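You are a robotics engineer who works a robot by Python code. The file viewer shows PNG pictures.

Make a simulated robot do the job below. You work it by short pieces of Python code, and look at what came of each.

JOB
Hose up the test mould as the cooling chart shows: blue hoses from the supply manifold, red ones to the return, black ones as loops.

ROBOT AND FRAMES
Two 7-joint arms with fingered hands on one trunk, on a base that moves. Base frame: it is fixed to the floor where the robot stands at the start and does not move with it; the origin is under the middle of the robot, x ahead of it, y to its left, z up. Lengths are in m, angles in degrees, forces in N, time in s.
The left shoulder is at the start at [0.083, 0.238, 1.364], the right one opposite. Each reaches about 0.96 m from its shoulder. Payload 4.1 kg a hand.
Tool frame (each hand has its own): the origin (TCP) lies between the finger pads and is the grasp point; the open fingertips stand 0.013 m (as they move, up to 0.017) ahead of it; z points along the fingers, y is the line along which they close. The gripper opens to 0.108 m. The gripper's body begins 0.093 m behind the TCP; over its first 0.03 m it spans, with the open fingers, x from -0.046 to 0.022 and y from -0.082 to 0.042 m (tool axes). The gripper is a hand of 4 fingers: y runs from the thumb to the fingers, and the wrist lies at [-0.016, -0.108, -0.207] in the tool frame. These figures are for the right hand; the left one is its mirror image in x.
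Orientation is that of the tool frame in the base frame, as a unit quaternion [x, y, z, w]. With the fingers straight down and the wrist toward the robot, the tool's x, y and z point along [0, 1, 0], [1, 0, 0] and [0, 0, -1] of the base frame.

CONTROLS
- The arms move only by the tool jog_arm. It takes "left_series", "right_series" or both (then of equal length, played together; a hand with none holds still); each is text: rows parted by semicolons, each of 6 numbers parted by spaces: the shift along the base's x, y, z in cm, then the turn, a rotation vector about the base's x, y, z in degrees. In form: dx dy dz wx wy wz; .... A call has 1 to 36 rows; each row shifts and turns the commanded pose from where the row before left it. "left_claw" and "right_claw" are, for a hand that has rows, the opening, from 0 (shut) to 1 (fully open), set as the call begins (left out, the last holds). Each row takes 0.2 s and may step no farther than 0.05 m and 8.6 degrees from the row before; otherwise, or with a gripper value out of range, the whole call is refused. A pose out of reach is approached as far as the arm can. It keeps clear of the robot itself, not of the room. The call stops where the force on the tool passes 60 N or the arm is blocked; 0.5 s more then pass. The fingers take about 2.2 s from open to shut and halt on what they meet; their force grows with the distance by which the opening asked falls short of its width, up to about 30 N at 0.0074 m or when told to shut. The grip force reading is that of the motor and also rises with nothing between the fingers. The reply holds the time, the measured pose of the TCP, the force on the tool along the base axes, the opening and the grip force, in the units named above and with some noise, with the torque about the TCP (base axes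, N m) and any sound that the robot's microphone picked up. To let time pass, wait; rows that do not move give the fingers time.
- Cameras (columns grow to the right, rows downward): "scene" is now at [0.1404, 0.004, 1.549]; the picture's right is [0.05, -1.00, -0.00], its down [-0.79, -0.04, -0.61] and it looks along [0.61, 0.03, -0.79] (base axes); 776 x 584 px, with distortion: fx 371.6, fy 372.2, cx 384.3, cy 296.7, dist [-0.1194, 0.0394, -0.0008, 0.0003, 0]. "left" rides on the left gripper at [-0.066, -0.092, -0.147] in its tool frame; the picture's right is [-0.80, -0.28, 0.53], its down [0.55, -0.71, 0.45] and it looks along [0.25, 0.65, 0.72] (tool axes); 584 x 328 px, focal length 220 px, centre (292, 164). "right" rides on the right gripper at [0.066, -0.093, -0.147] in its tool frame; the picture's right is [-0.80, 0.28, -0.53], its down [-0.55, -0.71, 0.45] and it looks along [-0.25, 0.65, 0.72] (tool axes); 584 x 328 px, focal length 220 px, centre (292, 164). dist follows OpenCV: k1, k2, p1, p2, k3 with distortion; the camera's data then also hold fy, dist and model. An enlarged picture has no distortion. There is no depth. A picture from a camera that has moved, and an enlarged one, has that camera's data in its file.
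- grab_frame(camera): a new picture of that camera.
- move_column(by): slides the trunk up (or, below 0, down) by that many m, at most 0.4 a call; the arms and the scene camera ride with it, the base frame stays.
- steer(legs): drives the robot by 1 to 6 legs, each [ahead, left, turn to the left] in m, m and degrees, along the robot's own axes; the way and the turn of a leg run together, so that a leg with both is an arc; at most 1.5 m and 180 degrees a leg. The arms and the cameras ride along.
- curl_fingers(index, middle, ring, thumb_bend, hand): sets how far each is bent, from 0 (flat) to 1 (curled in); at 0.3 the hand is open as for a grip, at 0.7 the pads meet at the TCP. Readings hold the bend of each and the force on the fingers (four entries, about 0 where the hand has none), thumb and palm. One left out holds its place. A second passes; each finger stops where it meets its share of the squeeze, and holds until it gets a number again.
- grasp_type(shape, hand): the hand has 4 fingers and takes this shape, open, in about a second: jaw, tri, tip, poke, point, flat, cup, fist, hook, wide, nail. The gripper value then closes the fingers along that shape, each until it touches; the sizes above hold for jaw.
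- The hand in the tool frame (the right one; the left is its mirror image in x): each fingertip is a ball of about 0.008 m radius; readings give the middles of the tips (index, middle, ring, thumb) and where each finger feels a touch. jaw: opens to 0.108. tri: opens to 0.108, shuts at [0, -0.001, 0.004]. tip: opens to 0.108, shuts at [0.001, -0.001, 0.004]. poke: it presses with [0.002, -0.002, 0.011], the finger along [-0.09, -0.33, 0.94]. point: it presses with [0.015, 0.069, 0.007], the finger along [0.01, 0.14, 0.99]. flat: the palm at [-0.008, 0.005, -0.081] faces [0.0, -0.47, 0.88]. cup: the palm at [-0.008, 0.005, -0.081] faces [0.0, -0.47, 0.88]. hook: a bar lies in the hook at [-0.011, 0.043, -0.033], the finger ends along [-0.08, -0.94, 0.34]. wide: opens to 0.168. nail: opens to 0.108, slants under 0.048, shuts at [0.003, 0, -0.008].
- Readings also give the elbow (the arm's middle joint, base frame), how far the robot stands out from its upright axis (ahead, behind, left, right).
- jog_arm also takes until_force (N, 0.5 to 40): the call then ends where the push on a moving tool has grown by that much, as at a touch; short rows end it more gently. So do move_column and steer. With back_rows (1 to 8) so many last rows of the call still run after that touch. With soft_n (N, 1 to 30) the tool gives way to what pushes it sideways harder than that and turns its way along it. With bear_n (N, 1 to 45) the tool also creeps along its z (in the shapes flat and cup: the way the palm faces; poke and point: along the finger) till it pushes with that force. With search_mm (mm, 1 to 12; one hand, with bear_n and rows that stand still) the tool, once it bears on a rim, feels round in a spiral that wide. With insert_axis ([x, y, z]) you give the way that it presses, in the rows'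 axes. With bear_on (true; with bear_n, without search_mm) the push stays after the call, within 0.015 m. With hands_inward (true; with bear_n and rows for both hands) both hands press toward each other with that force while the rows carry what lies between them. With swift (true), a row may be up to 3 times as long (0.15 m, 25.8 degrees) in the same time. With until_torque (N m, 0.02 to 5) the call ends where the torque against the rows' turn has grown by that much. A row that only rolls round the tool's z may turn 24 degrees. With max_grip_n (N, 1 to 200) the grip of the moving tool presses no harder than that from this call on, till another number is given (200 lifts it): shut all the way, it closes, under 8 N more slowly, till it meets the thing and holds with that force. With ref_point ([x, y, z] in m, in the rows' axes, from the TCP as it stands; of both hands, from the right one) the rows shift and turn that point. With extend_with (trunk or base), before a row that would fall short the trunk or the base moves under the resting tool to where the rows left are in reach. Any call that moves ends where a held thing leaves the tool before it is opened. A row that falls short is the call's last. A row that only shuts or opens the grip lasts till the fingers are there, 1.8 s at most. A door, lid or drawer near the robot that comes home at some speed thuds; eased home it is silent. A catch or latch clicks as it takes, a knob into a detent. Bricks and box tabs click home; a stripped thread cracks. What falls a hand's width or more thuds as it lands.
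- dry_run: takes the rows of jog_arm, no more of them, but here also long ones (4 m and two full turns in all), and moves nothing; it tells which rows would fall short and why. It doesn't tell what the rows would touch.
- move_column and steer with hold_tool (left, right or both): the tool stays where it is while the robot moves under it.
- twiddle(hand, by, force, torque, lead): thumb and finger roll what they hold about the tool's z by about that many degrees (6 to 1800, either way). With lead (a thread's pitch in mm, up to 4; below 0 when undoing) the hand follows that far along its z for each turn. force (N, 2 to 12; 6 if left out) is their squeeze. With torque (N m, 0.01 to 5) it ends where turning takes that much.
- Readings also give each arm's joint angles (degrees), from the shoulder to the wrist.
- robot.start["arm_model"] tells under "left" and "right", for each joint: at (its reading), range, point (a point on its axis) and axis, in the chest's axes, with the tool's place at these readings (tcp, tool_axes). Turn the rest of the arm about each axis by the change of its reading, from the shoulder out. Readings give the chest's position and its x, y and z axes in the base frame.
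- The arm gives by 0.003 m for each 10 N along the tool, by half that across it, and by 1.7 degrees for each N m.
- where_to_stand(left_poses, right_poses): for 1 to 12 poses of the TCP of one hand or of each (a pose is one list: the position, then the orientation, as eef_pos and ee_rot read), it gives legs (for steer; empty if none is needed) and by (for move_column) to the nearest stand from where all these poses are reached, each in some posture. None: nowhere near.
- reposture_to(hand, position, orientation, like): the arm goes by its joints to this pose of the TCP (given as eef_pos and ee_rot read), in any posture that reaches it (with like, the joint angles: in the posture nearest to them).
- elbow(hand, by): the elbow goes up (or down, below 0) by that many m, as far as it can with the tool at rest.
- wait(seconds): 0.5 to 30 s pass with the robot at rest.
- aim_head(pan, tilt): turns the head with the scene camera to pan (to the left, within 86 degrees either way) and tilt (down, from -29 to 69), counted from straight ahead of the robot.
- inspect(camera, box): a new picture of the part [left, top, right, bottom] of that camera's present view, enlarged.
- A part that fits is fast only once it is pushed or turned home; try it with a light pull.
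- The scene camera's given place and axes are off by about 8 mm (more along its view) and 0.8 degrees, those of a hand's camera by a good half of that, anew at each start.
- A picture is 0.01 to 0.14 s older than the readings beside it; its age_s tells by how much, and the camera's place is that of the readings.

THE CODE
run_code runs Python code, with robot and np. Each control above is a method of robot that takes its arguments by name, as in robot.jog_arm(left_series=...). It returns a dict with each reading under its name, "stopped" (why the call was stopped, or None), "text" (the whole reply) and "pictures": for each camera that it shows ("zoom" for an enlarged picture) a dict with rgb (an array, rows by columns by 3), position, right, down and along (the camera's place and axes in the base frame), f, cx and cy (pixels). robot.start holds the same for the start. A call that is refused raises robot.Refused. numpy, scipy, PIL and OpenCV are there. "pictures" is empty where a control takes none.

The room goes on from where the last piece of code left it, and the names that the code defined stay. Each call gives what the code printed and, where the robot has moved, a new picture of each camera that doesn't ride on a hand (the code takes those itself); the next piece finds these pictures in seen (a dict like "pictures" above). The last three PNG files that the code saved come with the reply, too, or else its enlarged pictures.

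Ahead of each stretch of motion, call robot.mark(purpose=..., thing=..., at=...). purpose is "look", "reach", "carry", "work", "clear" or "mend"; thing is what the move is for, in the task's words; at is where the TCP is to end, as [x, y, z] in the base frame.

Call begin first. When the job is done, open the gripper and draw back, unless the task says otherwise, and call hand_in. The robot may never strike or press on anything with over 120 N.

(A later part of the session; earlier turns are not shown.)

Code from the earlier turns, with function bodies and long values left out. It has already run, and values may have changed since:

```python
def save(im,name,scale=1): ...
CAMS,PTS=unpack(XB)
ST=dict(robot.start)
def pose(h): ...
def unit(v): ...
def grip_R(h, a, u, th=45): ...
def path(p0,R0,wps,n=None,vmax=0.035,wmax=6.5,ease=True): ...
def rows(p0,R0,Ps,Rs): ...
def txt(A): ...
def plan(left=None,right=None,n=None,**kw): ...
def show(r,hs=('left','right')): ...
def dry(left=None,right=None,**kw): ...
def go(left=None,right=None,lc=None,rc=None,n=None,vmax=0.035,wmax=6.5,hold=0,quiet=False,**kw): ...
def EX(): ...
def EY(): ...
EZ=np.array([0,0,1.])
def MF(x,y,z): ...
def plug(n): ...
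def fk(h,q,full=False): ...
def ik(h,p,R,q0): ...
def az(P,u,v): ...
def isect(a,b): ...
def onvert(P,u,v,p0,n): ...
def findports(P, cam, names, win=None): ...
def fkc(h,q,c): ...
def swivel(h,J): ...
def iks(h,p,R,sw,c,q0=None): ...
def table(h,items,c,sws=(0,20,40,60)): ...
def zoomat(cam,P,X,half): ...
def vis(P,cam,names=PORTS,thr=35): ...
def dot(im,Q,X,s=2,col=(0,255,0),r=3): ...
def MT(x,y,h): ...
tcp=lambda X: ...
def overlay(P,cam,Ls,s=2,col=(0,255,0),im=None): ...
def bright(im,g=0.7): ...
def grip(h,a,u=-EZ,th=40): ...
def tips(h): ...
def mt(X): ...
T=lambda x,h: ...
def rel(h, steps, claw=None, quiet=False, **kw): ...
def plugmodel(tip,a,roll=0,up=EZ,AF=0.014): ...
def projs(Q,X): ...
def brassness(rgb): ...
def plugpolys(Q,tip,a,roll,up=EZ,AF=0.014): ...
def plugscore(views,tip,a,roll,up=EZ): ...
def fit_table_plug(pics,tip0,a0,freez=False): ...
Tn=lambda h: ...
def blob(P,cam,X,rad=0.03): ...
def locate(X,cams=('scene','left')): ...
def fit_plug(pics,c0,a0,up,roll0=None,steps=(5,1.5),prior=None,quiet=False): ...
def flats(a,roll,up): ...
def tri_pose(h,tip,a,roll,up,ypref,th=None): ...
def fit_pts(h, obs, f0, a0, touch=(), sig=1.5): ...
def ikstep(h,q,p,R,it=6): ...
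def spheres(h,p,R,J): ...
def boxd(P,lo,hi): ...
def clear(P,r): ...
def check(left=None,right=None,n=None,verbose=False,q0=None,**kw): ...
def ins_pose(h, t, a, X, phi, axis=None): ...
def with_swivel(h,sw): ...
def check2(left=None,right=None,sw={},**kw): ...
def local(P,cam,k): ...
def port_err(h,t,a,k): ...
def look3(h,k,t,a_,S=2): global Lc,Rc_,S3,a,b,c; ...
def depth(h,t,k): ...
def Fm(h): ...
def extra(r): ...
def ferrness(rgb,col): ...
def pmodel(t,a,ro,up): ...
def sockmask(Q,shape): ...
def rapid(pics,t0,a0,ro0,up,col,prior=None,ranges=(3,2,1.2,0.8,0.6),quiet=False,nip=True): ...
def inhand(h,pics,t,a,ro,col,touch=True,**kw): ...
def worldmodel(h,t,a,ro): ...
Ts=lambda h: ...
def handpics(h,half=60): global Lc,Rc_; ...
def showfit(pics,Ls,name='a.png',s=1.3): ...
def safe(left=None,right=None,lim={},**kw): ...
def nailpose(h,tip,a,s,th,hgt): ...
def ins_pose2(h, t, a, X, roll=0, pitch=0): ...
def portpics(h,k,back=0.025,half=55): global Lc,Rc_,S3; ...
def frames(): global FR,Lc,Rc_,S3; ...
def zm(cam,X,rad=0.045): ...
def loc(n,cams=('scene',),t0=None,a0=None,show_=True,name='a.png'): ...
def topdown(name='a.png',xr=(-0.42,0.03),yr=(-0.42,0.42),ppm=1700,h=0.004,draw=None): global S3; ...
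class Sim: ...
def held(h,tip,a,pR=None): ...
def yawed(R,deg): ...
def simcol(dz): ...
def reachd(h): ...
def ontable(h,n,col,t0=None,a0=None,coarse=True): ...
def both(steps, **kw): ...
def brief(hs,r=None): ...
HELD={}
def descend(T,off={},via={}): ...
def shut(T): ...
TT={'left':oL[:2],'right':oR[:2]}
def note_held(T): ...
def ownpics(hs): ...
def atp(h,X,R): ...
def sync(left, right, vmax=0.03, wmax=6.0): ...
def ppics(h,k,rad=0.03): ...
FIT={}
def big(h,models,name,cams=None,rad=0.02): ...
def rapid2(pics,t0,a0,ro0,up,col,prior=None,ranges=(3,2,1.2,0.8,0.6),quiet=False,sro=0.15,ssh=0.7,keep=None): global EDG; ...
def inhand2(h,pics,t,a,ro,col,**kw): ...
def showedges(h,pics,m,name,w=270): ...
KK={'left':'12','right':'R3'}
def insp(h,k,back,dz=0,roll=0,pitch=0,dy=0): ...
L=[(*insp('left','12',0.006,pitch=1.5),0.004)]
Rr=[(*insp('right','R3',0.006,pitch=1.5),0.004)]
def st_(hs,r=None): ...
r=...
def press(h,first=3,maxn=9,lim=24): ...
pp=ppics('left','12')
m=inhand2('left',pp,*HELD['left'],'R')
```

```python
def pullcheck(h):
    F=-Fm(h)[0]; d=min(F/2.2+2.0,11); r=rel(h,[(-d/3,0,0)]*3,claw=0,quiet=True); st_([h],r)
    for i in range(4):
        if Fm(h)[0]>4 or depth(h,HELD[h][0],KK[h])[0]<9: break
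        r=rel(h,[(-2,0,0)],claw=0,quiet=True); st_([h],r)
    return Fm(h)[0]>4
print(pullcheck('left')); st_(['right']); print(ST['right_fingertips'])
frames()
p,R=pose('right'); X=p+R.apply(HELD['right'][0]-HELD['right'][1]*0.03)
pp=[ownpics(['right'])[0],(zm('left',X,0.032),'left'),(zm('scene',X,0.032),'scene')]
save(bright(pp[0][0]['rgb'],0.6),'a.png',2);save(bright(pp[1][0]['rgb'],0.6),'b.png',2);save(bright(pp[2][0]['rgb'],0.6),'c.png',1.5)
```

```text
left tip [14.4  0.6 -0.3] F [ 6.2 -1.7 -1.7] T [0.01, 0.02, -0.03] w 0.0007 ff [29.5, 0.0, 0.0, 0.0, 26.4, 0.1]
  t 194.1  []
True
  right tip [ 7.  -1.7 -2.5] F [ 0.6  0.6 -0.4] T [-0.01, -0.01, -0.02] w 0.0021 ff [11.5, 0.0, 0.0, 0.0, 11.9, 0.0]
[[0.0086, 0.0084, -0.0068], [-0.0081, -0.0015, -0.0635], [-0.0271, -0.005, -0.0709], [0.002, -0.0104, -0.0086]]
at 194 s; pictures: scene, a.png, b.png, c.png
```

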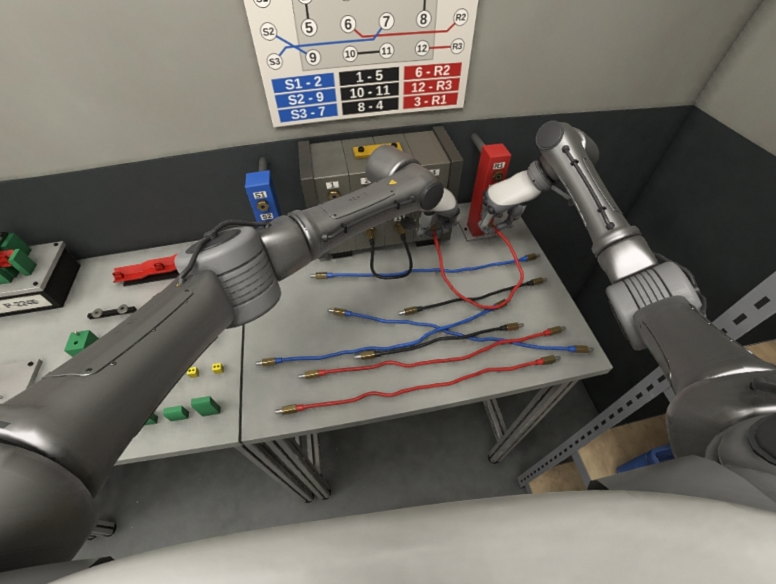

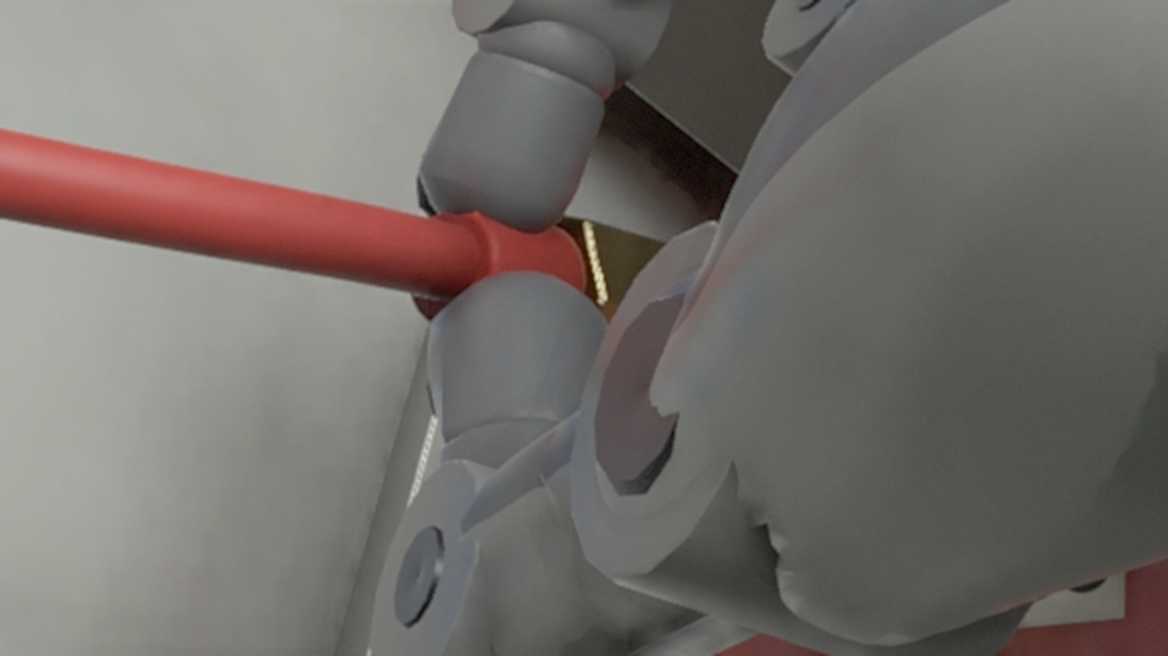

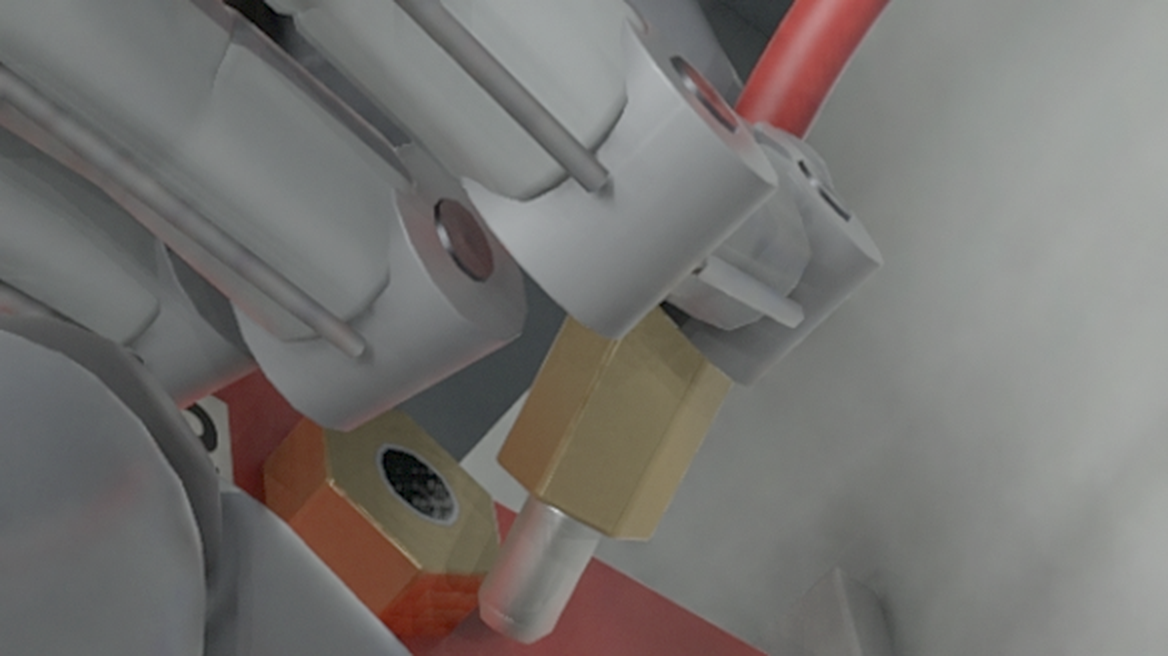

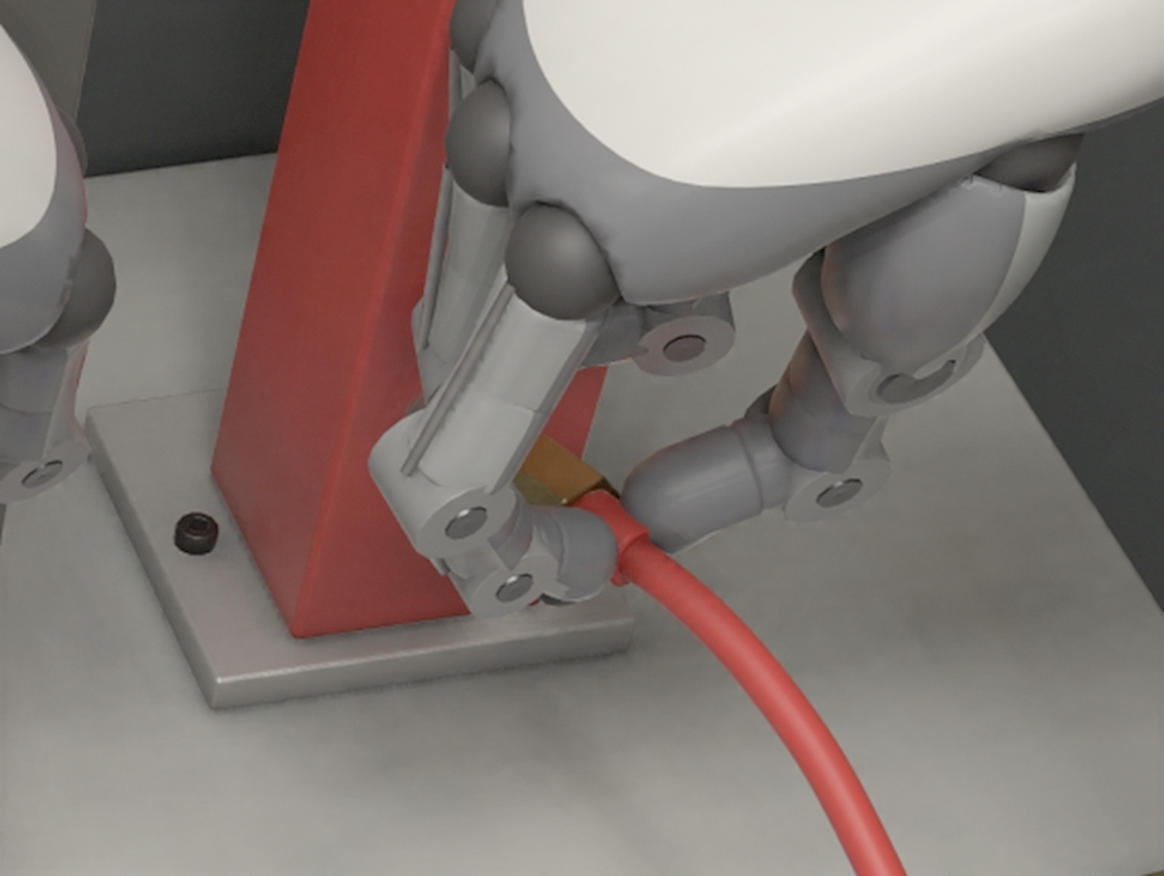

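```python
robot.mark(purpose='clear',thing='red hose plug in port 12',at=[float(v) for v in pose('left')[0]])
r=rel('left',[(2,0,0),(0,0,0),(0,0,0)],claw=0.2,quiet=True); st_(['left'],r)
obs=[(pp[1][0],'left',0.001,516/2,626/2),(pp[1][0],'left',0.014,572/2,508/2),(pp[0][0],'right',0.052,455/2,265/2),(pp[2][0],'scene',0.052,632/1.5,556/1.5),(pp[2][0],'scene',0.040,588/1.5,512/1.5)]
t,a=fit_pts('right',obs,HELD['right'][0],HELD['right'][1])
m=inhand2('right',pp,t,a,np.pi/2,'R',keep=('left',),sro=0.4); port_err('right',*m[:2],'R3'); showedges('right',pp,m,'a.png')
z=local(pp[1][0],'left','R3')
```

```text
left tip [12.7  0.4  0.1] F [-0.1 -0.1  0.5] T [0.0, 0.01, 0.03] w 0.0236 ff [0.1, 0.1, 0.0, 0.1, 0.0, 0.0]
  t 195.2  []
tip [-0.036   0.0194  0.0112] axis [-0.8644  0.4101  0.2908] theta 18.6 res [-0.2 -0.5  0.3 -0.2 -0.   0.2  0.2 -0.9 -1.1  0.8] sd [1.6 3.3 2.4 1.7 4.3]
  edges [('right', 19, 11, 0), ('left', 84, 0, 43), ('scene', 23, 6, 0)] moved [-0.7  0.3  0.6  1.5  0.7  1.1] shifts [ 0.1  0.4 -0.3 -0.1 -0.3  0.6] sd mm [0.5 0.4 0.5] deg [0.5 0.5]
right tip [-0.035   0.0213  0.0094] theta 17.2 yaw 26.7 roll 96.2
tip rel port (mm) [-1.1 18.4 -6.8] axis yaw,pitch [22.2 -5.2]
left R3 shift [-4.8 -0. ] 36
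at 195 s; pictures: scene, a.png
```

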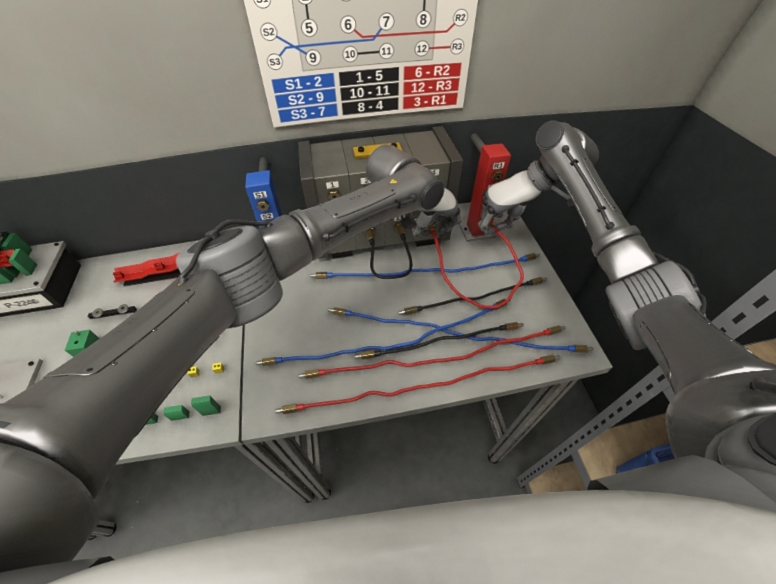

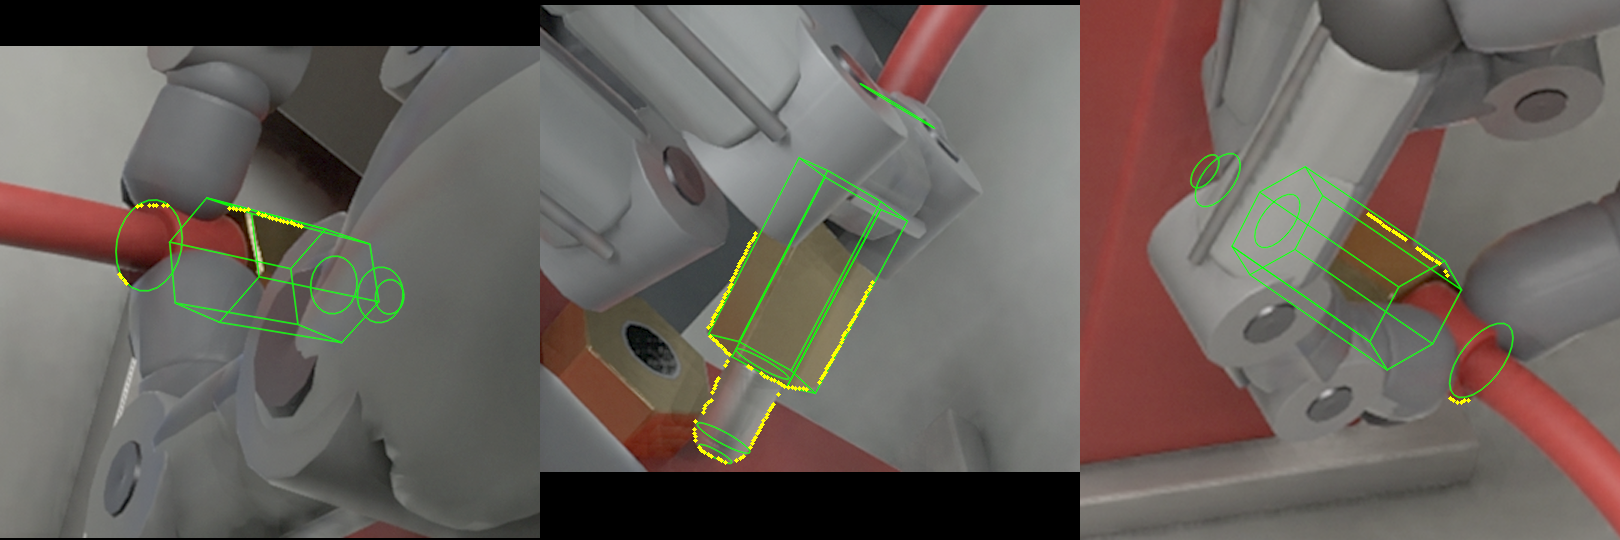

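```python
HELD['right']=m
robot.mark(purpose='mend',thing='red hose plug, line it up with R3 again',at=[float(v) for v in insp('right','R3',0.006)[0]])
p,R=pose('right'); Rr=[(p-EX()*0.011,R,0.008),(*insp('right','R3',0.009),0.004)]
safe(None,Rr)
r=go(None,Rr,rc=0,max_grip_n=12,quiet=True,wmax=4); st_(['right'],r); print(ST['right_fingertips'])
frames(); pp=ppics('right','R3'); m=inhand2('right',pp,*HELD['right'],'R',keep=('left',)); port_err('right',*m[:2],'R3'); showedges('right',pp,m,'a.png')
save(bright(pp[1][0]['rgb'],0.6),'b.png',2)
```

```text
7 rows; near: {'l mould': (0, 0, 10), 'r mould': (49, 0, 10), 'r manif': (8, 0, 10), 'r shelf': (44, 4, 22), 'arms': (32, 6, [4, 4])} ik err {'left': np.float64(0.1), 'right': np.float64(0.1)} joint margin {'left': (23, np.int64(2)), 'right': (26, np.int64(6))} TCP gap max 0.149
   right end q [ 30.  35.  -7.  88.  60. -77. -55.] elbow [ 0.286 -0.248  1.064]
Traceback (most recent call last):
  File "code113", line 4, in <module>
    safe(None,Rr)
    ~~~~^^^^^^^^^
  File "code75", line 12, in safe
    if bad or (e and max(e)>3): raise RuntimeError('not clear: %s %s'%(bad,e))
                                ^^^^^^^^^^^^^^^^^^^^^^^^^^^^^^^^^^^^^^^^^^^^^^
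RuntimeError: not clear: ['l mould'] [0.1, 0.1]
at 195 s; pictures: none, as the robot has not moved
```

```python
safe(None,Rr,lim={'mould':-5})
r=go(None,Rr,rc=0,max_grip_n=12,quiet=True,wmax=4); st_(['right'],r); print(ST['right_fingertips'])
frames(); pp=ppics('right','R3'); m=inhand2('right',pp,*HELD['right'],'R',keep=('left',)); port_err('right',*m[:2],'R3'); showedges('right',pp,m,'a.png')
save(bright(pp[1][0]['rgb'],0.6),'b.png',2)
```

```text
7 rows; near: {'l mould': (0, 0, 10), 'r mould': (49, 0, 10), 'r manif': (8, 0, 10), 'r shelf': (44, 4, 22), 'arms': (32, 6, [4, 4])} ik err {'left': np.float64(0.1), 'right': np.float64(0.1)} joint margin {'left': (23, np.int64(2)), 'right': (26, np.int64(6))} TCP gap max 0.149
   right end q [ 30.  35.  -7.  88.  60. -77. -55.] elbow [ 0.286 -0.248  1.064]
  right tip [-9.4  2.4 -1.5] F [-1.  -0.6  0.2] T [-0.01, -0.02, 0.01] w 0.0021 ff [6.2, 0.0, 0.1, 0.1, 6.3, 0.0]
  t 197.4  []
[[0.0033, 0.0092, -0.0066], [-0.0091, -0.0037, -0.0622], [-0.0271, -0.005, -0.0709], [0.002, -0.0122, -0.0082]]
  edges [('right', 0, 5, 0), ('left', 0, 11, 0), ('scene', 0, 10, 0)] moved [ 1.1 -1.4  1.3 -0.2 -0.6  0. ] shifts [ 0.6 -0.3  0.4  0.2  0.4  0.2] sd mm [0.7 1.  1. ] deg [5.6 5.2]
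right tip [-0.0368  0.0202  0.0094] theta 18.4 yaw 26.4 roll 96.2
tip rel port (mm) [-8.4  0.6 -0.9] axis yaw,pitch [-0.4 -1.2]
at 197 s; pictures: scene, a.png, b.png
```

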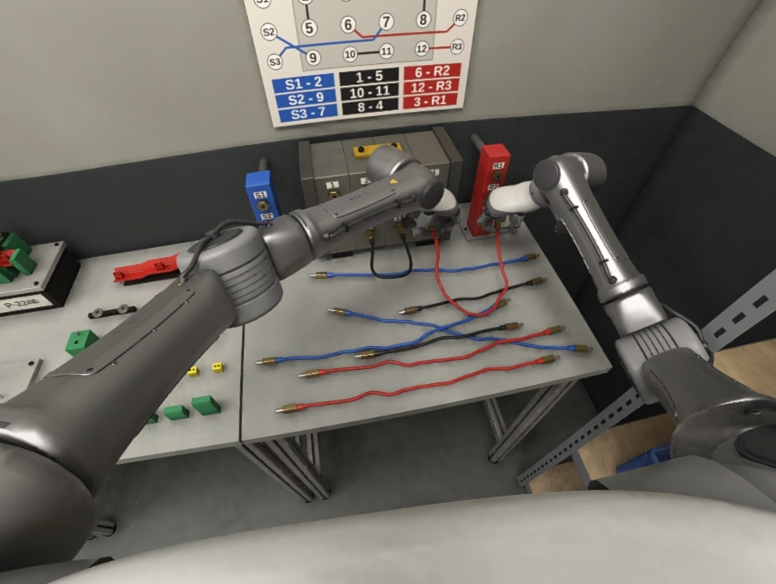

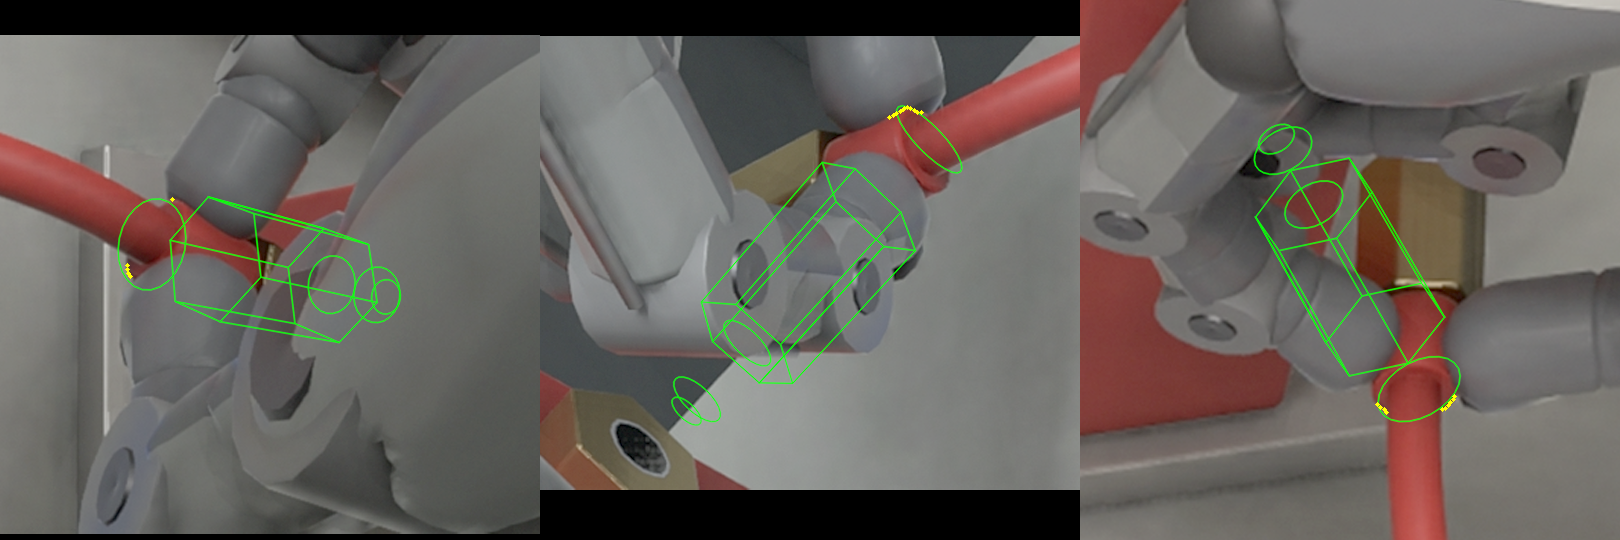

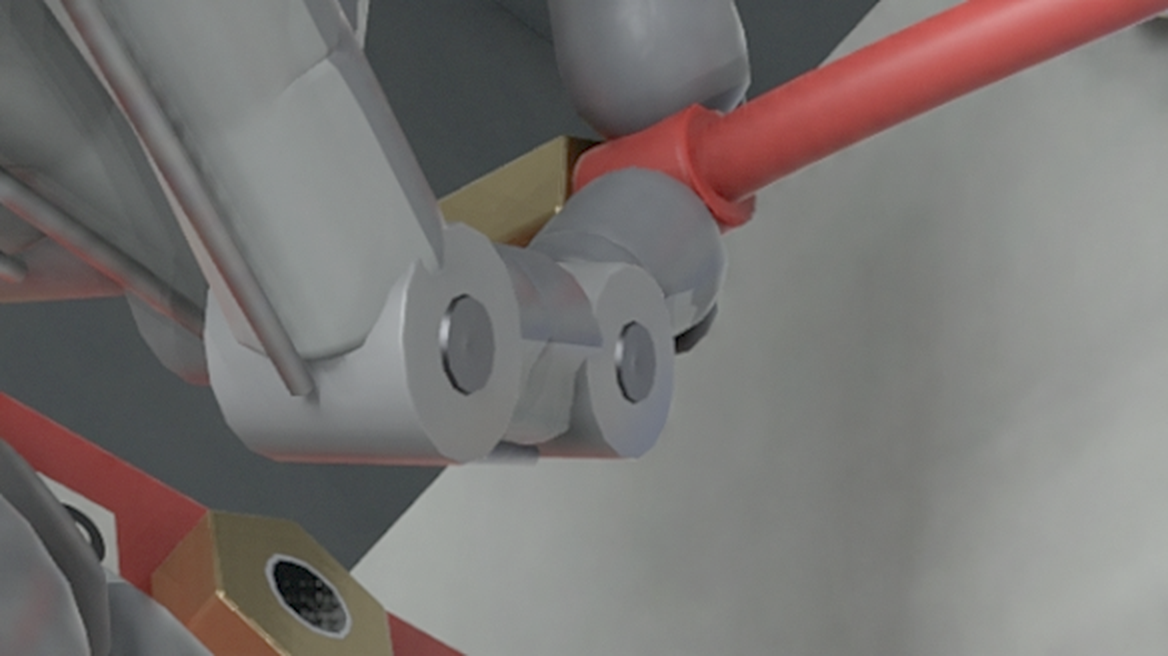

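```python
def axis_t(h,th,yaw):
    th,yaw=np.radians([th,yaw]); return np.array([(1 if h=='left' else -1)*np.cos(th)*np.cos(yaw),np.sin(yaw),np.sin(th)*np.cos(yaw)])
def guess(h,th,yaw,s=0.048):
    T=np.array(ST[h+'_fingertips']); a=axis_t(h,th,yaw); return [(T[0]+T[3])/2+[0,0,0.003]+a*s,a,np.pi/2]
HELD['right']=guess('right',10,3); pp=ppics('right','R3')
for g in ((10,3),(15,5),(5,0)):
    m=inhand2('right',pp,*guess('right',*g),'R'); port_err('right',*m[:2],'R3')
m=inhand2('right',pp,*m,'R'); showedges('right',pp,m,'a.png')
```

```text
edges [('right', 6, 15, 0), ('left', 31, 19, 0), ('scene', 38, 16, 0)] moved [-0.1  0.2  0.1  1.2  0.9  0.8] shifts [ 0.1 -0.2 -0.5  0.2  0.3  0.6] sd mm [0.6 0.5 0.6] deg [0.3 0.6]
right tip [-0.0445  0.0027  0.0027] theta 8.4 yaw 5.1 roll 94.4
tip rel port (mm) [-11.4 -17.4   7.8] axis yaw,pitch [-21.6   8.6]
  edges [('right', 6, 15, 0), ('left', 30, 19, 0), ('scene', 38, 16, 0)] moved [-0.2  0.   0.7  0.1  3.8  0.8] shifts [ 0.1 -0.2 -0.5  0.1  0.3  0.6] sd mm [0.6 0.5 0.6] deg [0.3 0.6]
right tip [-0.0445  0.0027  0.0028] theta 8.5 yaw 5.1 roll 94.4
tip rel port (mm) [-11.4 -17.4   7.6] axis yaw,pitch [-21.6   8.5]
  edges [('right', 6, 15, 0), ('left', 30, 19, 0), ('scene', 38, 16, 0)] moved [ 0.2  0.6 -0.6  3.  -2.1  0.8] shifts [ 0.1 -0.1 -0.4  0.2  0.3  0.6] sd mm [0.6 0.5 0.6] deg [0.3 0.6]
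right tip [-0.0445  0.0027  0.0028] theta 8.6 yaw 5.1 roll 94.5
tip rel port (mm) [-11.4 -17.4   7.7] axis yaw,pitch [-21.6   8.5]
  edges [('right', 5, 15, 0), ('left', 31, 19, 0), ('scene', 37, 16, 0)] moved [ 0.  -0.  -0.   0.   0.1 -0. ] shifts [ 0.1 -0.1 -0.4  0.2  0.3  0.6] sd mm [0.6 0.5 0.6] deg [0.3 0.6]
right tip [-0.0445  0.0027  0.0027] theta 8.4 yaw 5.1 roll 94.3
at 197 s; pictures: a.png
```

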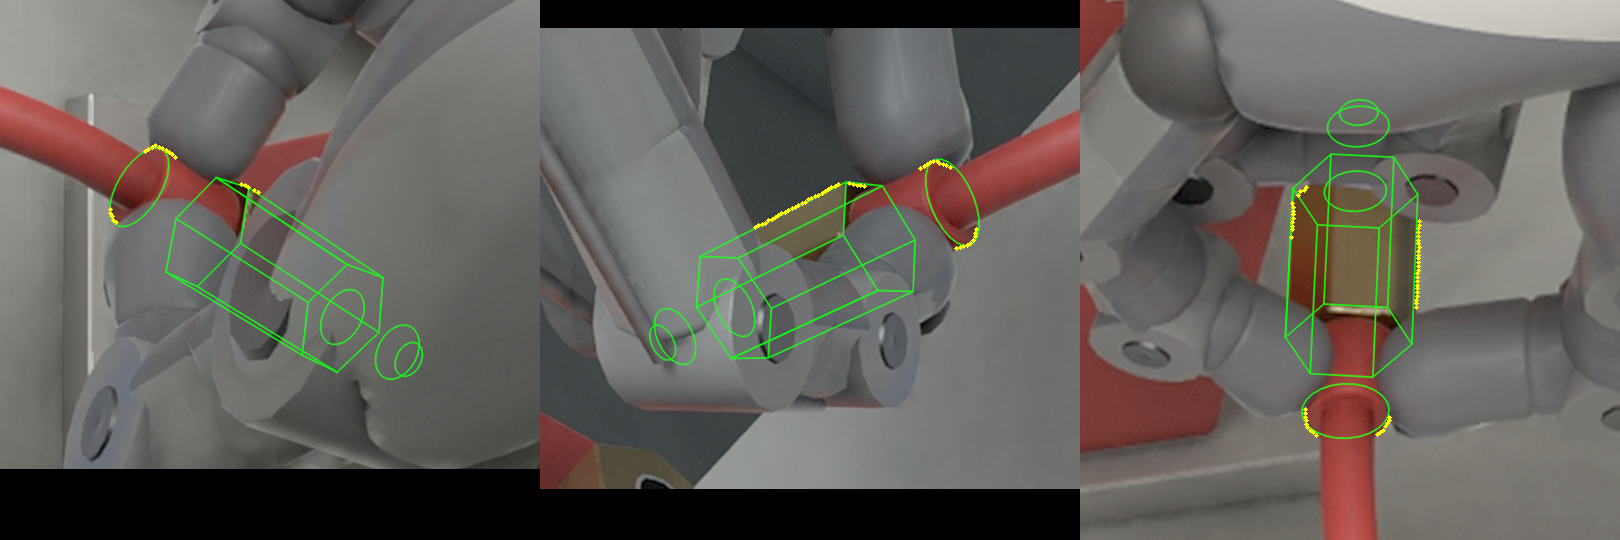

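```python
HELD['right']=m
Rr=[(*insp('right','R3',0.007,pitch=2.5),0.006),(*insp('right','R3',0.005,pitch=2.5),0.002)]
safe(None,Rr,lim={'mould':-5})
r=go(None,Rr,rc=0,max_grip_n=20,quiet=True,wmax=4.5); st_(['right'],r); print(ST['right_fingertips'])
frames(); pp=ppics('right','R3'); m=inhand2('right',pp,*HELD['right'],'R',keep=('left',)); port_err('right',*m[:2],'R3'); showedges('right',pp,m,'a.png')
th_=np.linspace(0,2*np.pi,25); ring=lambda k,r=0.0045:[[PTS[k]+r*(np.cos(t)*EY()+np.sin(t)*EZ) for t in th_]]
save(bright(overlay(pp[1][0],'left',ring('R3')+worldmodel('right',*m),2),0.6),'b.png')
```

```text
7 rows; near: {'l mould': (0, 0, 10), 'r manif': (13, 6, 10), 'r shelf': (44, 1, 22), 'arms': (30, 0, [4, 4])} ik err {'left': np.float64(0.1), 'right': np.float64(0.0)} joint margin {'left': (23, np.int64(2)), 'right': (26, np.int64(6))} TCP gap max 0.146
   right end q [ 41.  37. -11.  69.  76. -89. -79.] elbow [ 0.338 -0.243  1.113]
  right tip [-5.5 -1.8  3.2] F [-0.1  0.4 -0.4] T [-0.01, -0.01, -0.01] w 0.0015 ff [8.8, 0.1, 0.0, 0.0, 8.8, 0.1]
  t 199.3  []
[[0.0033, 0.0092, -0.0066], [-0.0088, -0.0026, -0.0642], [-0.0271, -0.005, -0.0709], [0.002, -0.0107, -0.0084]]
  edges [('right', 9, 3, 0), ('left', 50, 9, 46), ('scene', 43, 11, 0)] moved [-0.4  0.8 -2.4  1.   0.3 -0.2] shifts [-0.1  0.1  0.   0.3  0.2  0.1] sd mm [0.6 0.4 0.5] deg [0.5 0.5]
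right tip [-0.0435  0.0047  0.0046] theta 7.9 yaw 6.8 roll 93.4
tip rel port (mm) [-5.9  0.2  1.2] axis yaw,pitch [1.5 3.3]
at 199 s; pictures: scene, a.png, b.png
```

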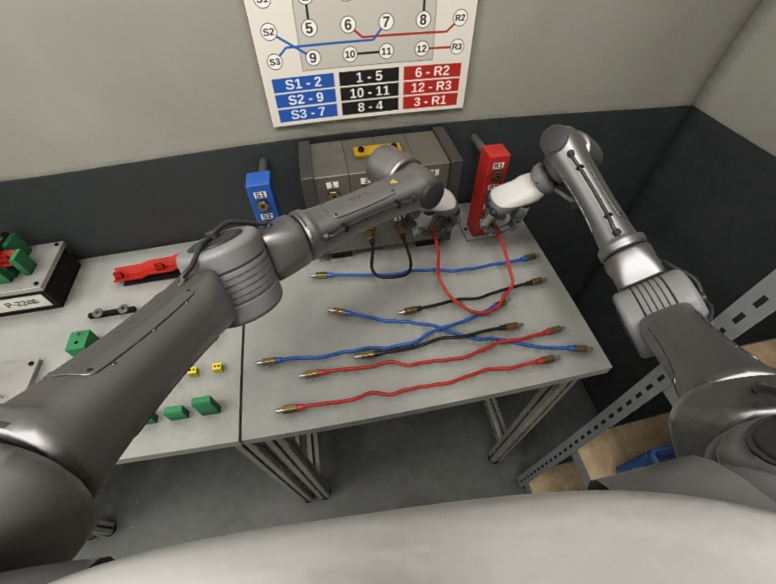

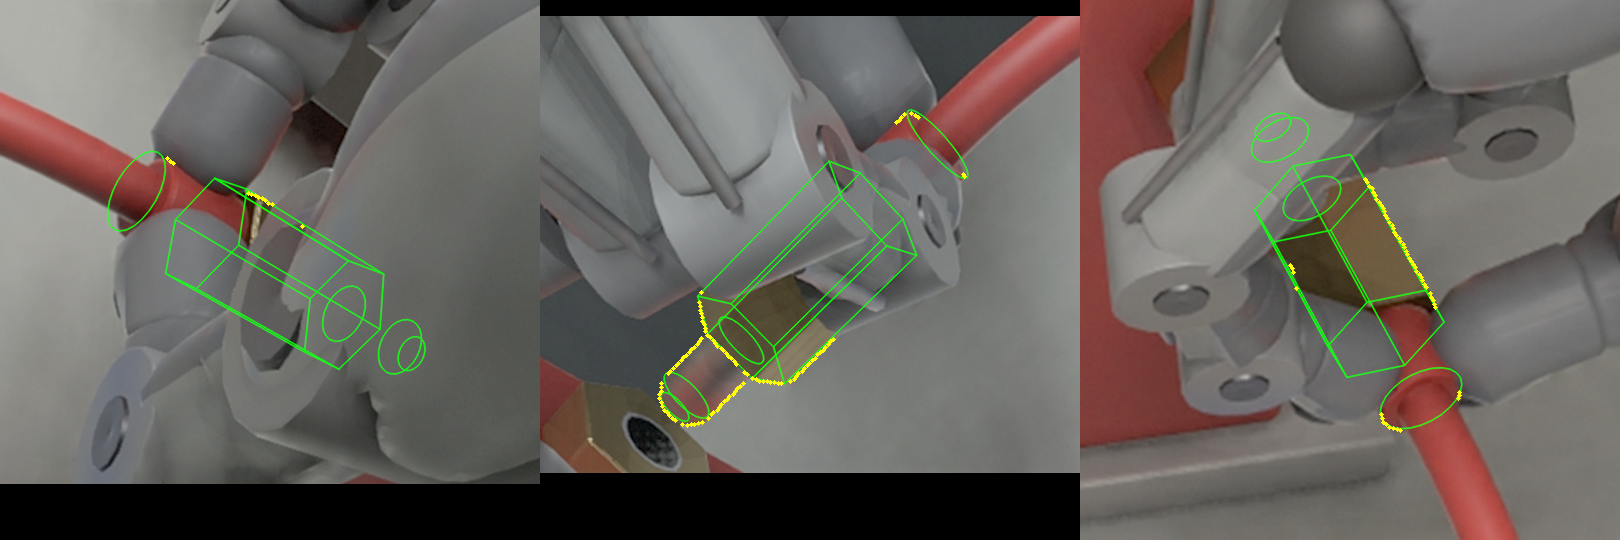

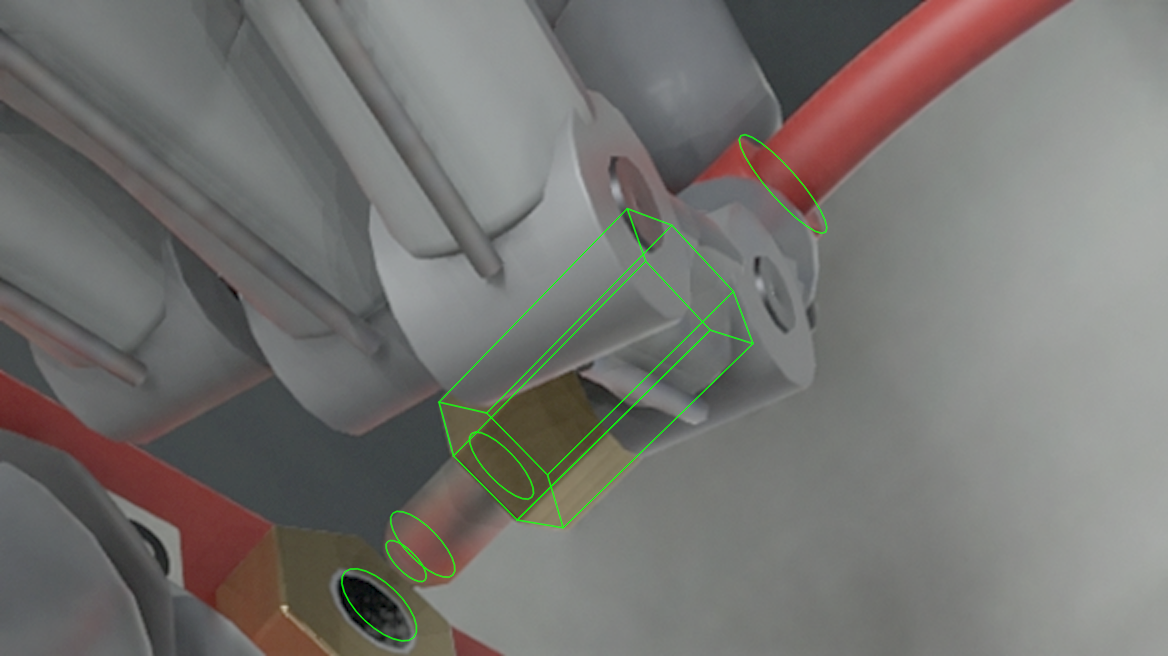

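```python
HELD['right']=m
robot.mark(purpose='work',thing='red hose plug into R3',at=[float(v) for v in insp('right','R3',-0.014)[0]])
r=rel('right',[(1.5,-0.2,-1.2)]+[(2.4,0,0)]*5,claw=0,until_force=4,quiet=True); st_(['right'],r); print(ST['right_fingertips'])
frames(); pp=ppics('right','R3'); m=inhand2('right',pp,*HELD['right'],'R'); port_err('right',*m[:2],'R3'); showedges('right',pp,m,'a.png')
```

```text
right tip [ 7.3 -2.3 -2. ] F [ 1.  -2.5 -0.5] T [0.07, -0.04, -0.1] w 0.0 ff [10.4, 0.0, 0.0, 0.0, 14.2, 0.1]
  t 201.2 stopped in row 6 (right hand): the force []
[[0.0089, 0.0071, -0.007], [-0.0088, -0.0026, -0.0642], [-0.0271, -0.005, -0.0709], [0.002, -0.0107, -0.0084]]
  edges [('right', 12, 0, 0), ('left', 68, 0, 0), ('scene', 36, 9, 0)] moved [-2.6 -0.3  0.1  1.   1.1  0.2] shifts [ 0.   0.3  0.4 -0.6 -0.6 -0.2] sd mm [0.7 0.4 0.6] deg [1.  1.1]
right tip [-0.041   0.0054  0.0027] theta 6.0 yaw 8.6 roll 94.6
tip rel port (mm) [ 4.6 -1.2 -0.6] axis yaw,pitch [3.  5.2]
at 201 s; pictures: scene, a.png
```

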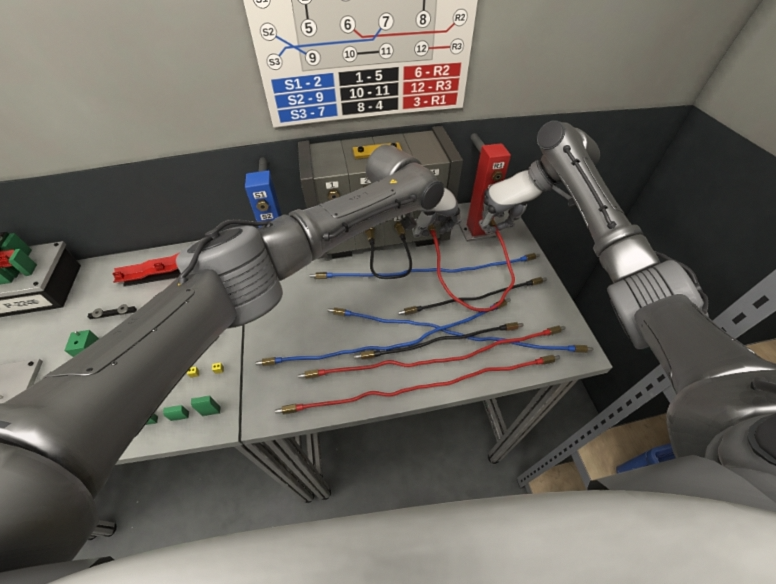

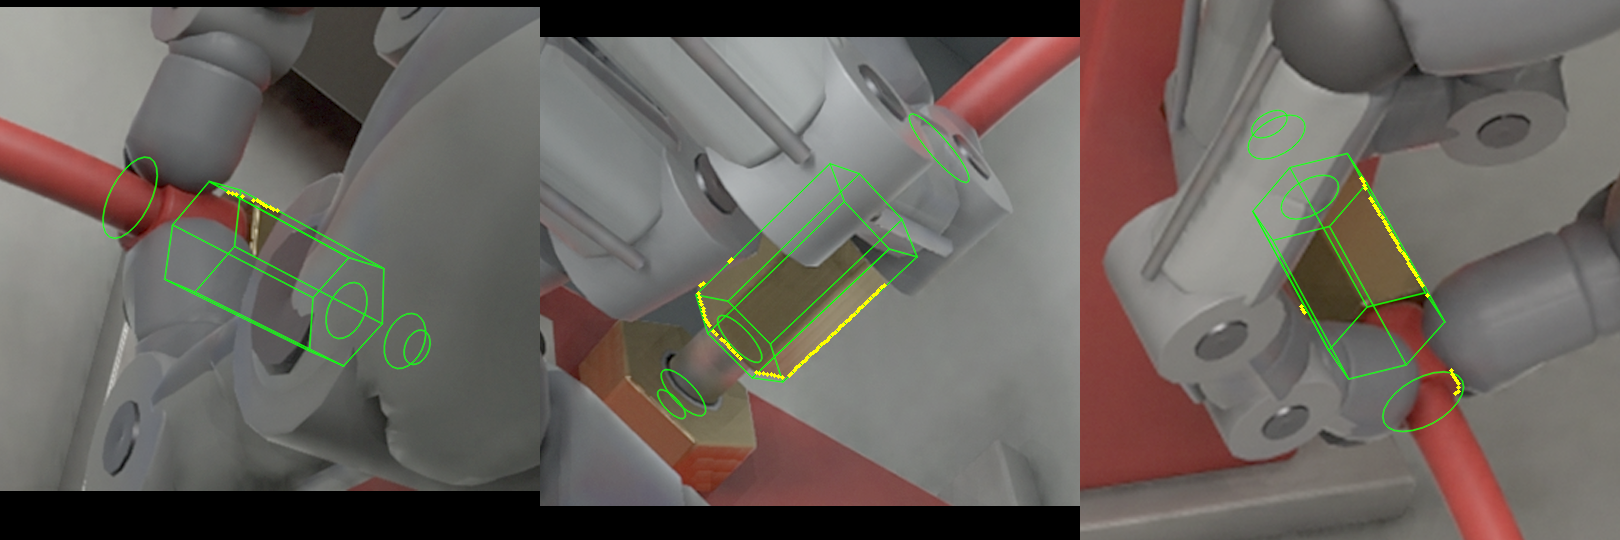

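```python
r=rel('right',[(0,0,0),(0,0,0),(1.5,0.5,0.7),(1.5,0.3,0.5)],claw=0,max_grip_n=6,quiet=True); st_(['right'],r); print(ST['right_fingertips'])
frames(); pp=ppics('right','R3'); m=inhand2('right',pp,*HELD['right'],'R'); port_err('right',*m[:2],'R3'); showedges('right',pp,m,'a.png')
```

```text
right tip [ 6.8 -1.3 -0.6] F [-3.4 -0.7  0. ] T [0.04, 0.01, 0.02] w 0.0 ff [8.5, 0.0, 0.0, 0.0, 8.5, 0.1]
  t 202.5  []
[[0.0022, 0.0088, -0.0057], [-0.0088, -0.0026, -0.0642], [-0.0271, -0.005, -0.0709], [0.0017, -0.0125, -0.0078]]
  edges [('right', 0, 14, 0), ('left', 46, 11, 0), ('scene', 39, 22, 0)] moved [ 0.7 -0.6 -1.4 -1.8 -1.  -0.5] shifts [ 0.4  0.2  0.  -0.8 -0.9  0.3] sd mm [0.5 0.4 0.6] deg [0.5 0.5]
right tip [-0.044   0.002   0.0074] theta 9.7 yaw 3.8 roll 90.3
tip rel port (mm) [ 7.5 -4.  -3.2] axis yaw,pitch [-1.3  1.4]
at 203 s; pictures: scene, a.png
```

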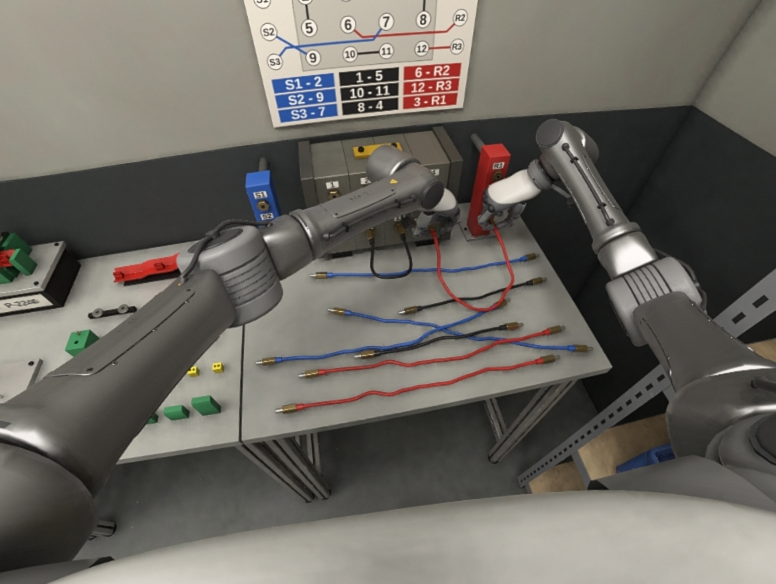

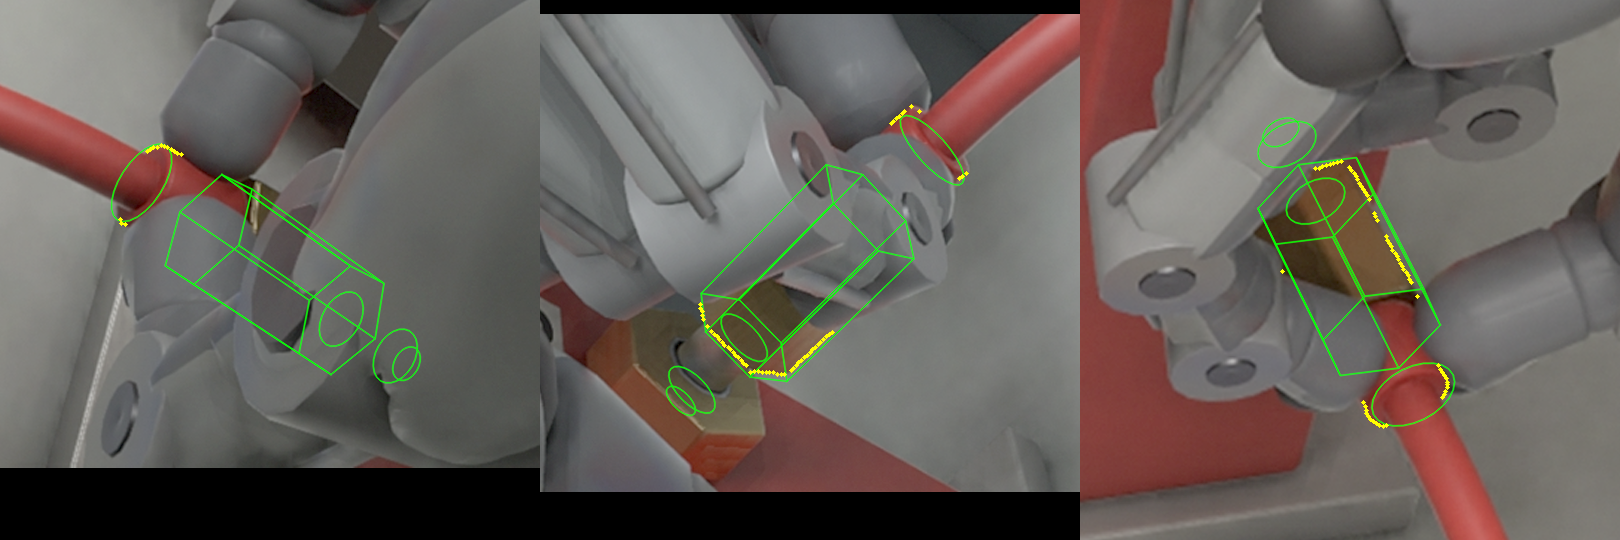

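```python
HELD['right']=m
r=rel('right',[(0,0,0)]*3,claw=0,max_grip_n=40,quiet=True); st_(['right'],r); print(ST['right_fingertips'])
sn=press('right',first=2); print(sn,ST['right_fingertips'])
if sn: print(pullcheck('right'))
frames(); pp=ppics('right','R3'); m=inhand2('right',pp,*HELD['right'],'R'); port_err('right',*m[:2],'R3'); showedges('right',pp,m,'a.png')
```

```text
right tip [ 7.7 -4.5 -3. ] F [-3.8 -0.2 -0.9] T [0.04, -0.02, -0.05] w 0.0 ff [27.5, 0.1, 0.0, 0.0, 28.4, 0.0]
  t 203.6  []
[[0.0022, 0.0088, -0.0057], [-0.0088, -0.0025, -0.0627], [-0.0271, -0.005, -0.0709], [0.0018, -0.011, -0.0077]]
  right tip [ 9.4 -3.8 -4.5] F [-16.    0.6  -0.2] T [0.01, 0.02, 0.0] w 0.0 ff [30.4, 0.0, 0.1, 0.0, 29.4, 0.1]
  t 204.5  []
  right tip [ 9.9 -3.9 -4.9] F [-23.8   0.6  -0.3] T [0.01, 0.0, -0.03] w 0.0 ff [31.5, 0.0, 0.1, 0.0, 34.9, 0.0]
  t 205.2  []
  right tip [10.8 -5.3 -3.4] F [-30.1   1.2  -0.3] T [0.01, 0.01, -0.05] w 0.0 ff [33.4, 0.0, 0.0, 0.0, 41.0, 0.0]
  t 205.9  []
False [[0.0037, 0.0097, -0.0061], [-0.0088, -0.0025, -0.0627], [-0.0271, -0.005, -0.0709], [0.0019, -0.0108, -0.0086]]
  edges [('right', 6, 3, 0), ('left', 37, 9, 0), ('scene', 40, 22, 0)] moved [0.  0.5 0.  0.3 0.3 1.1] shifts [ 0.6  0.5  0.1 -0.6 -0.5  0.6] sd mm [0.6 0.4 0.5] deg [0.6 0.5]
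right tip [-0.044   0.0029  0.007 ] theta 9.1 yaw 4.4 roll 96.8
tip rel port (mm) [10.8 -4.4 -3. ] axis yaw,pitch [-0.9  1.5]
at 206 s; pictures: scene, a.png
```

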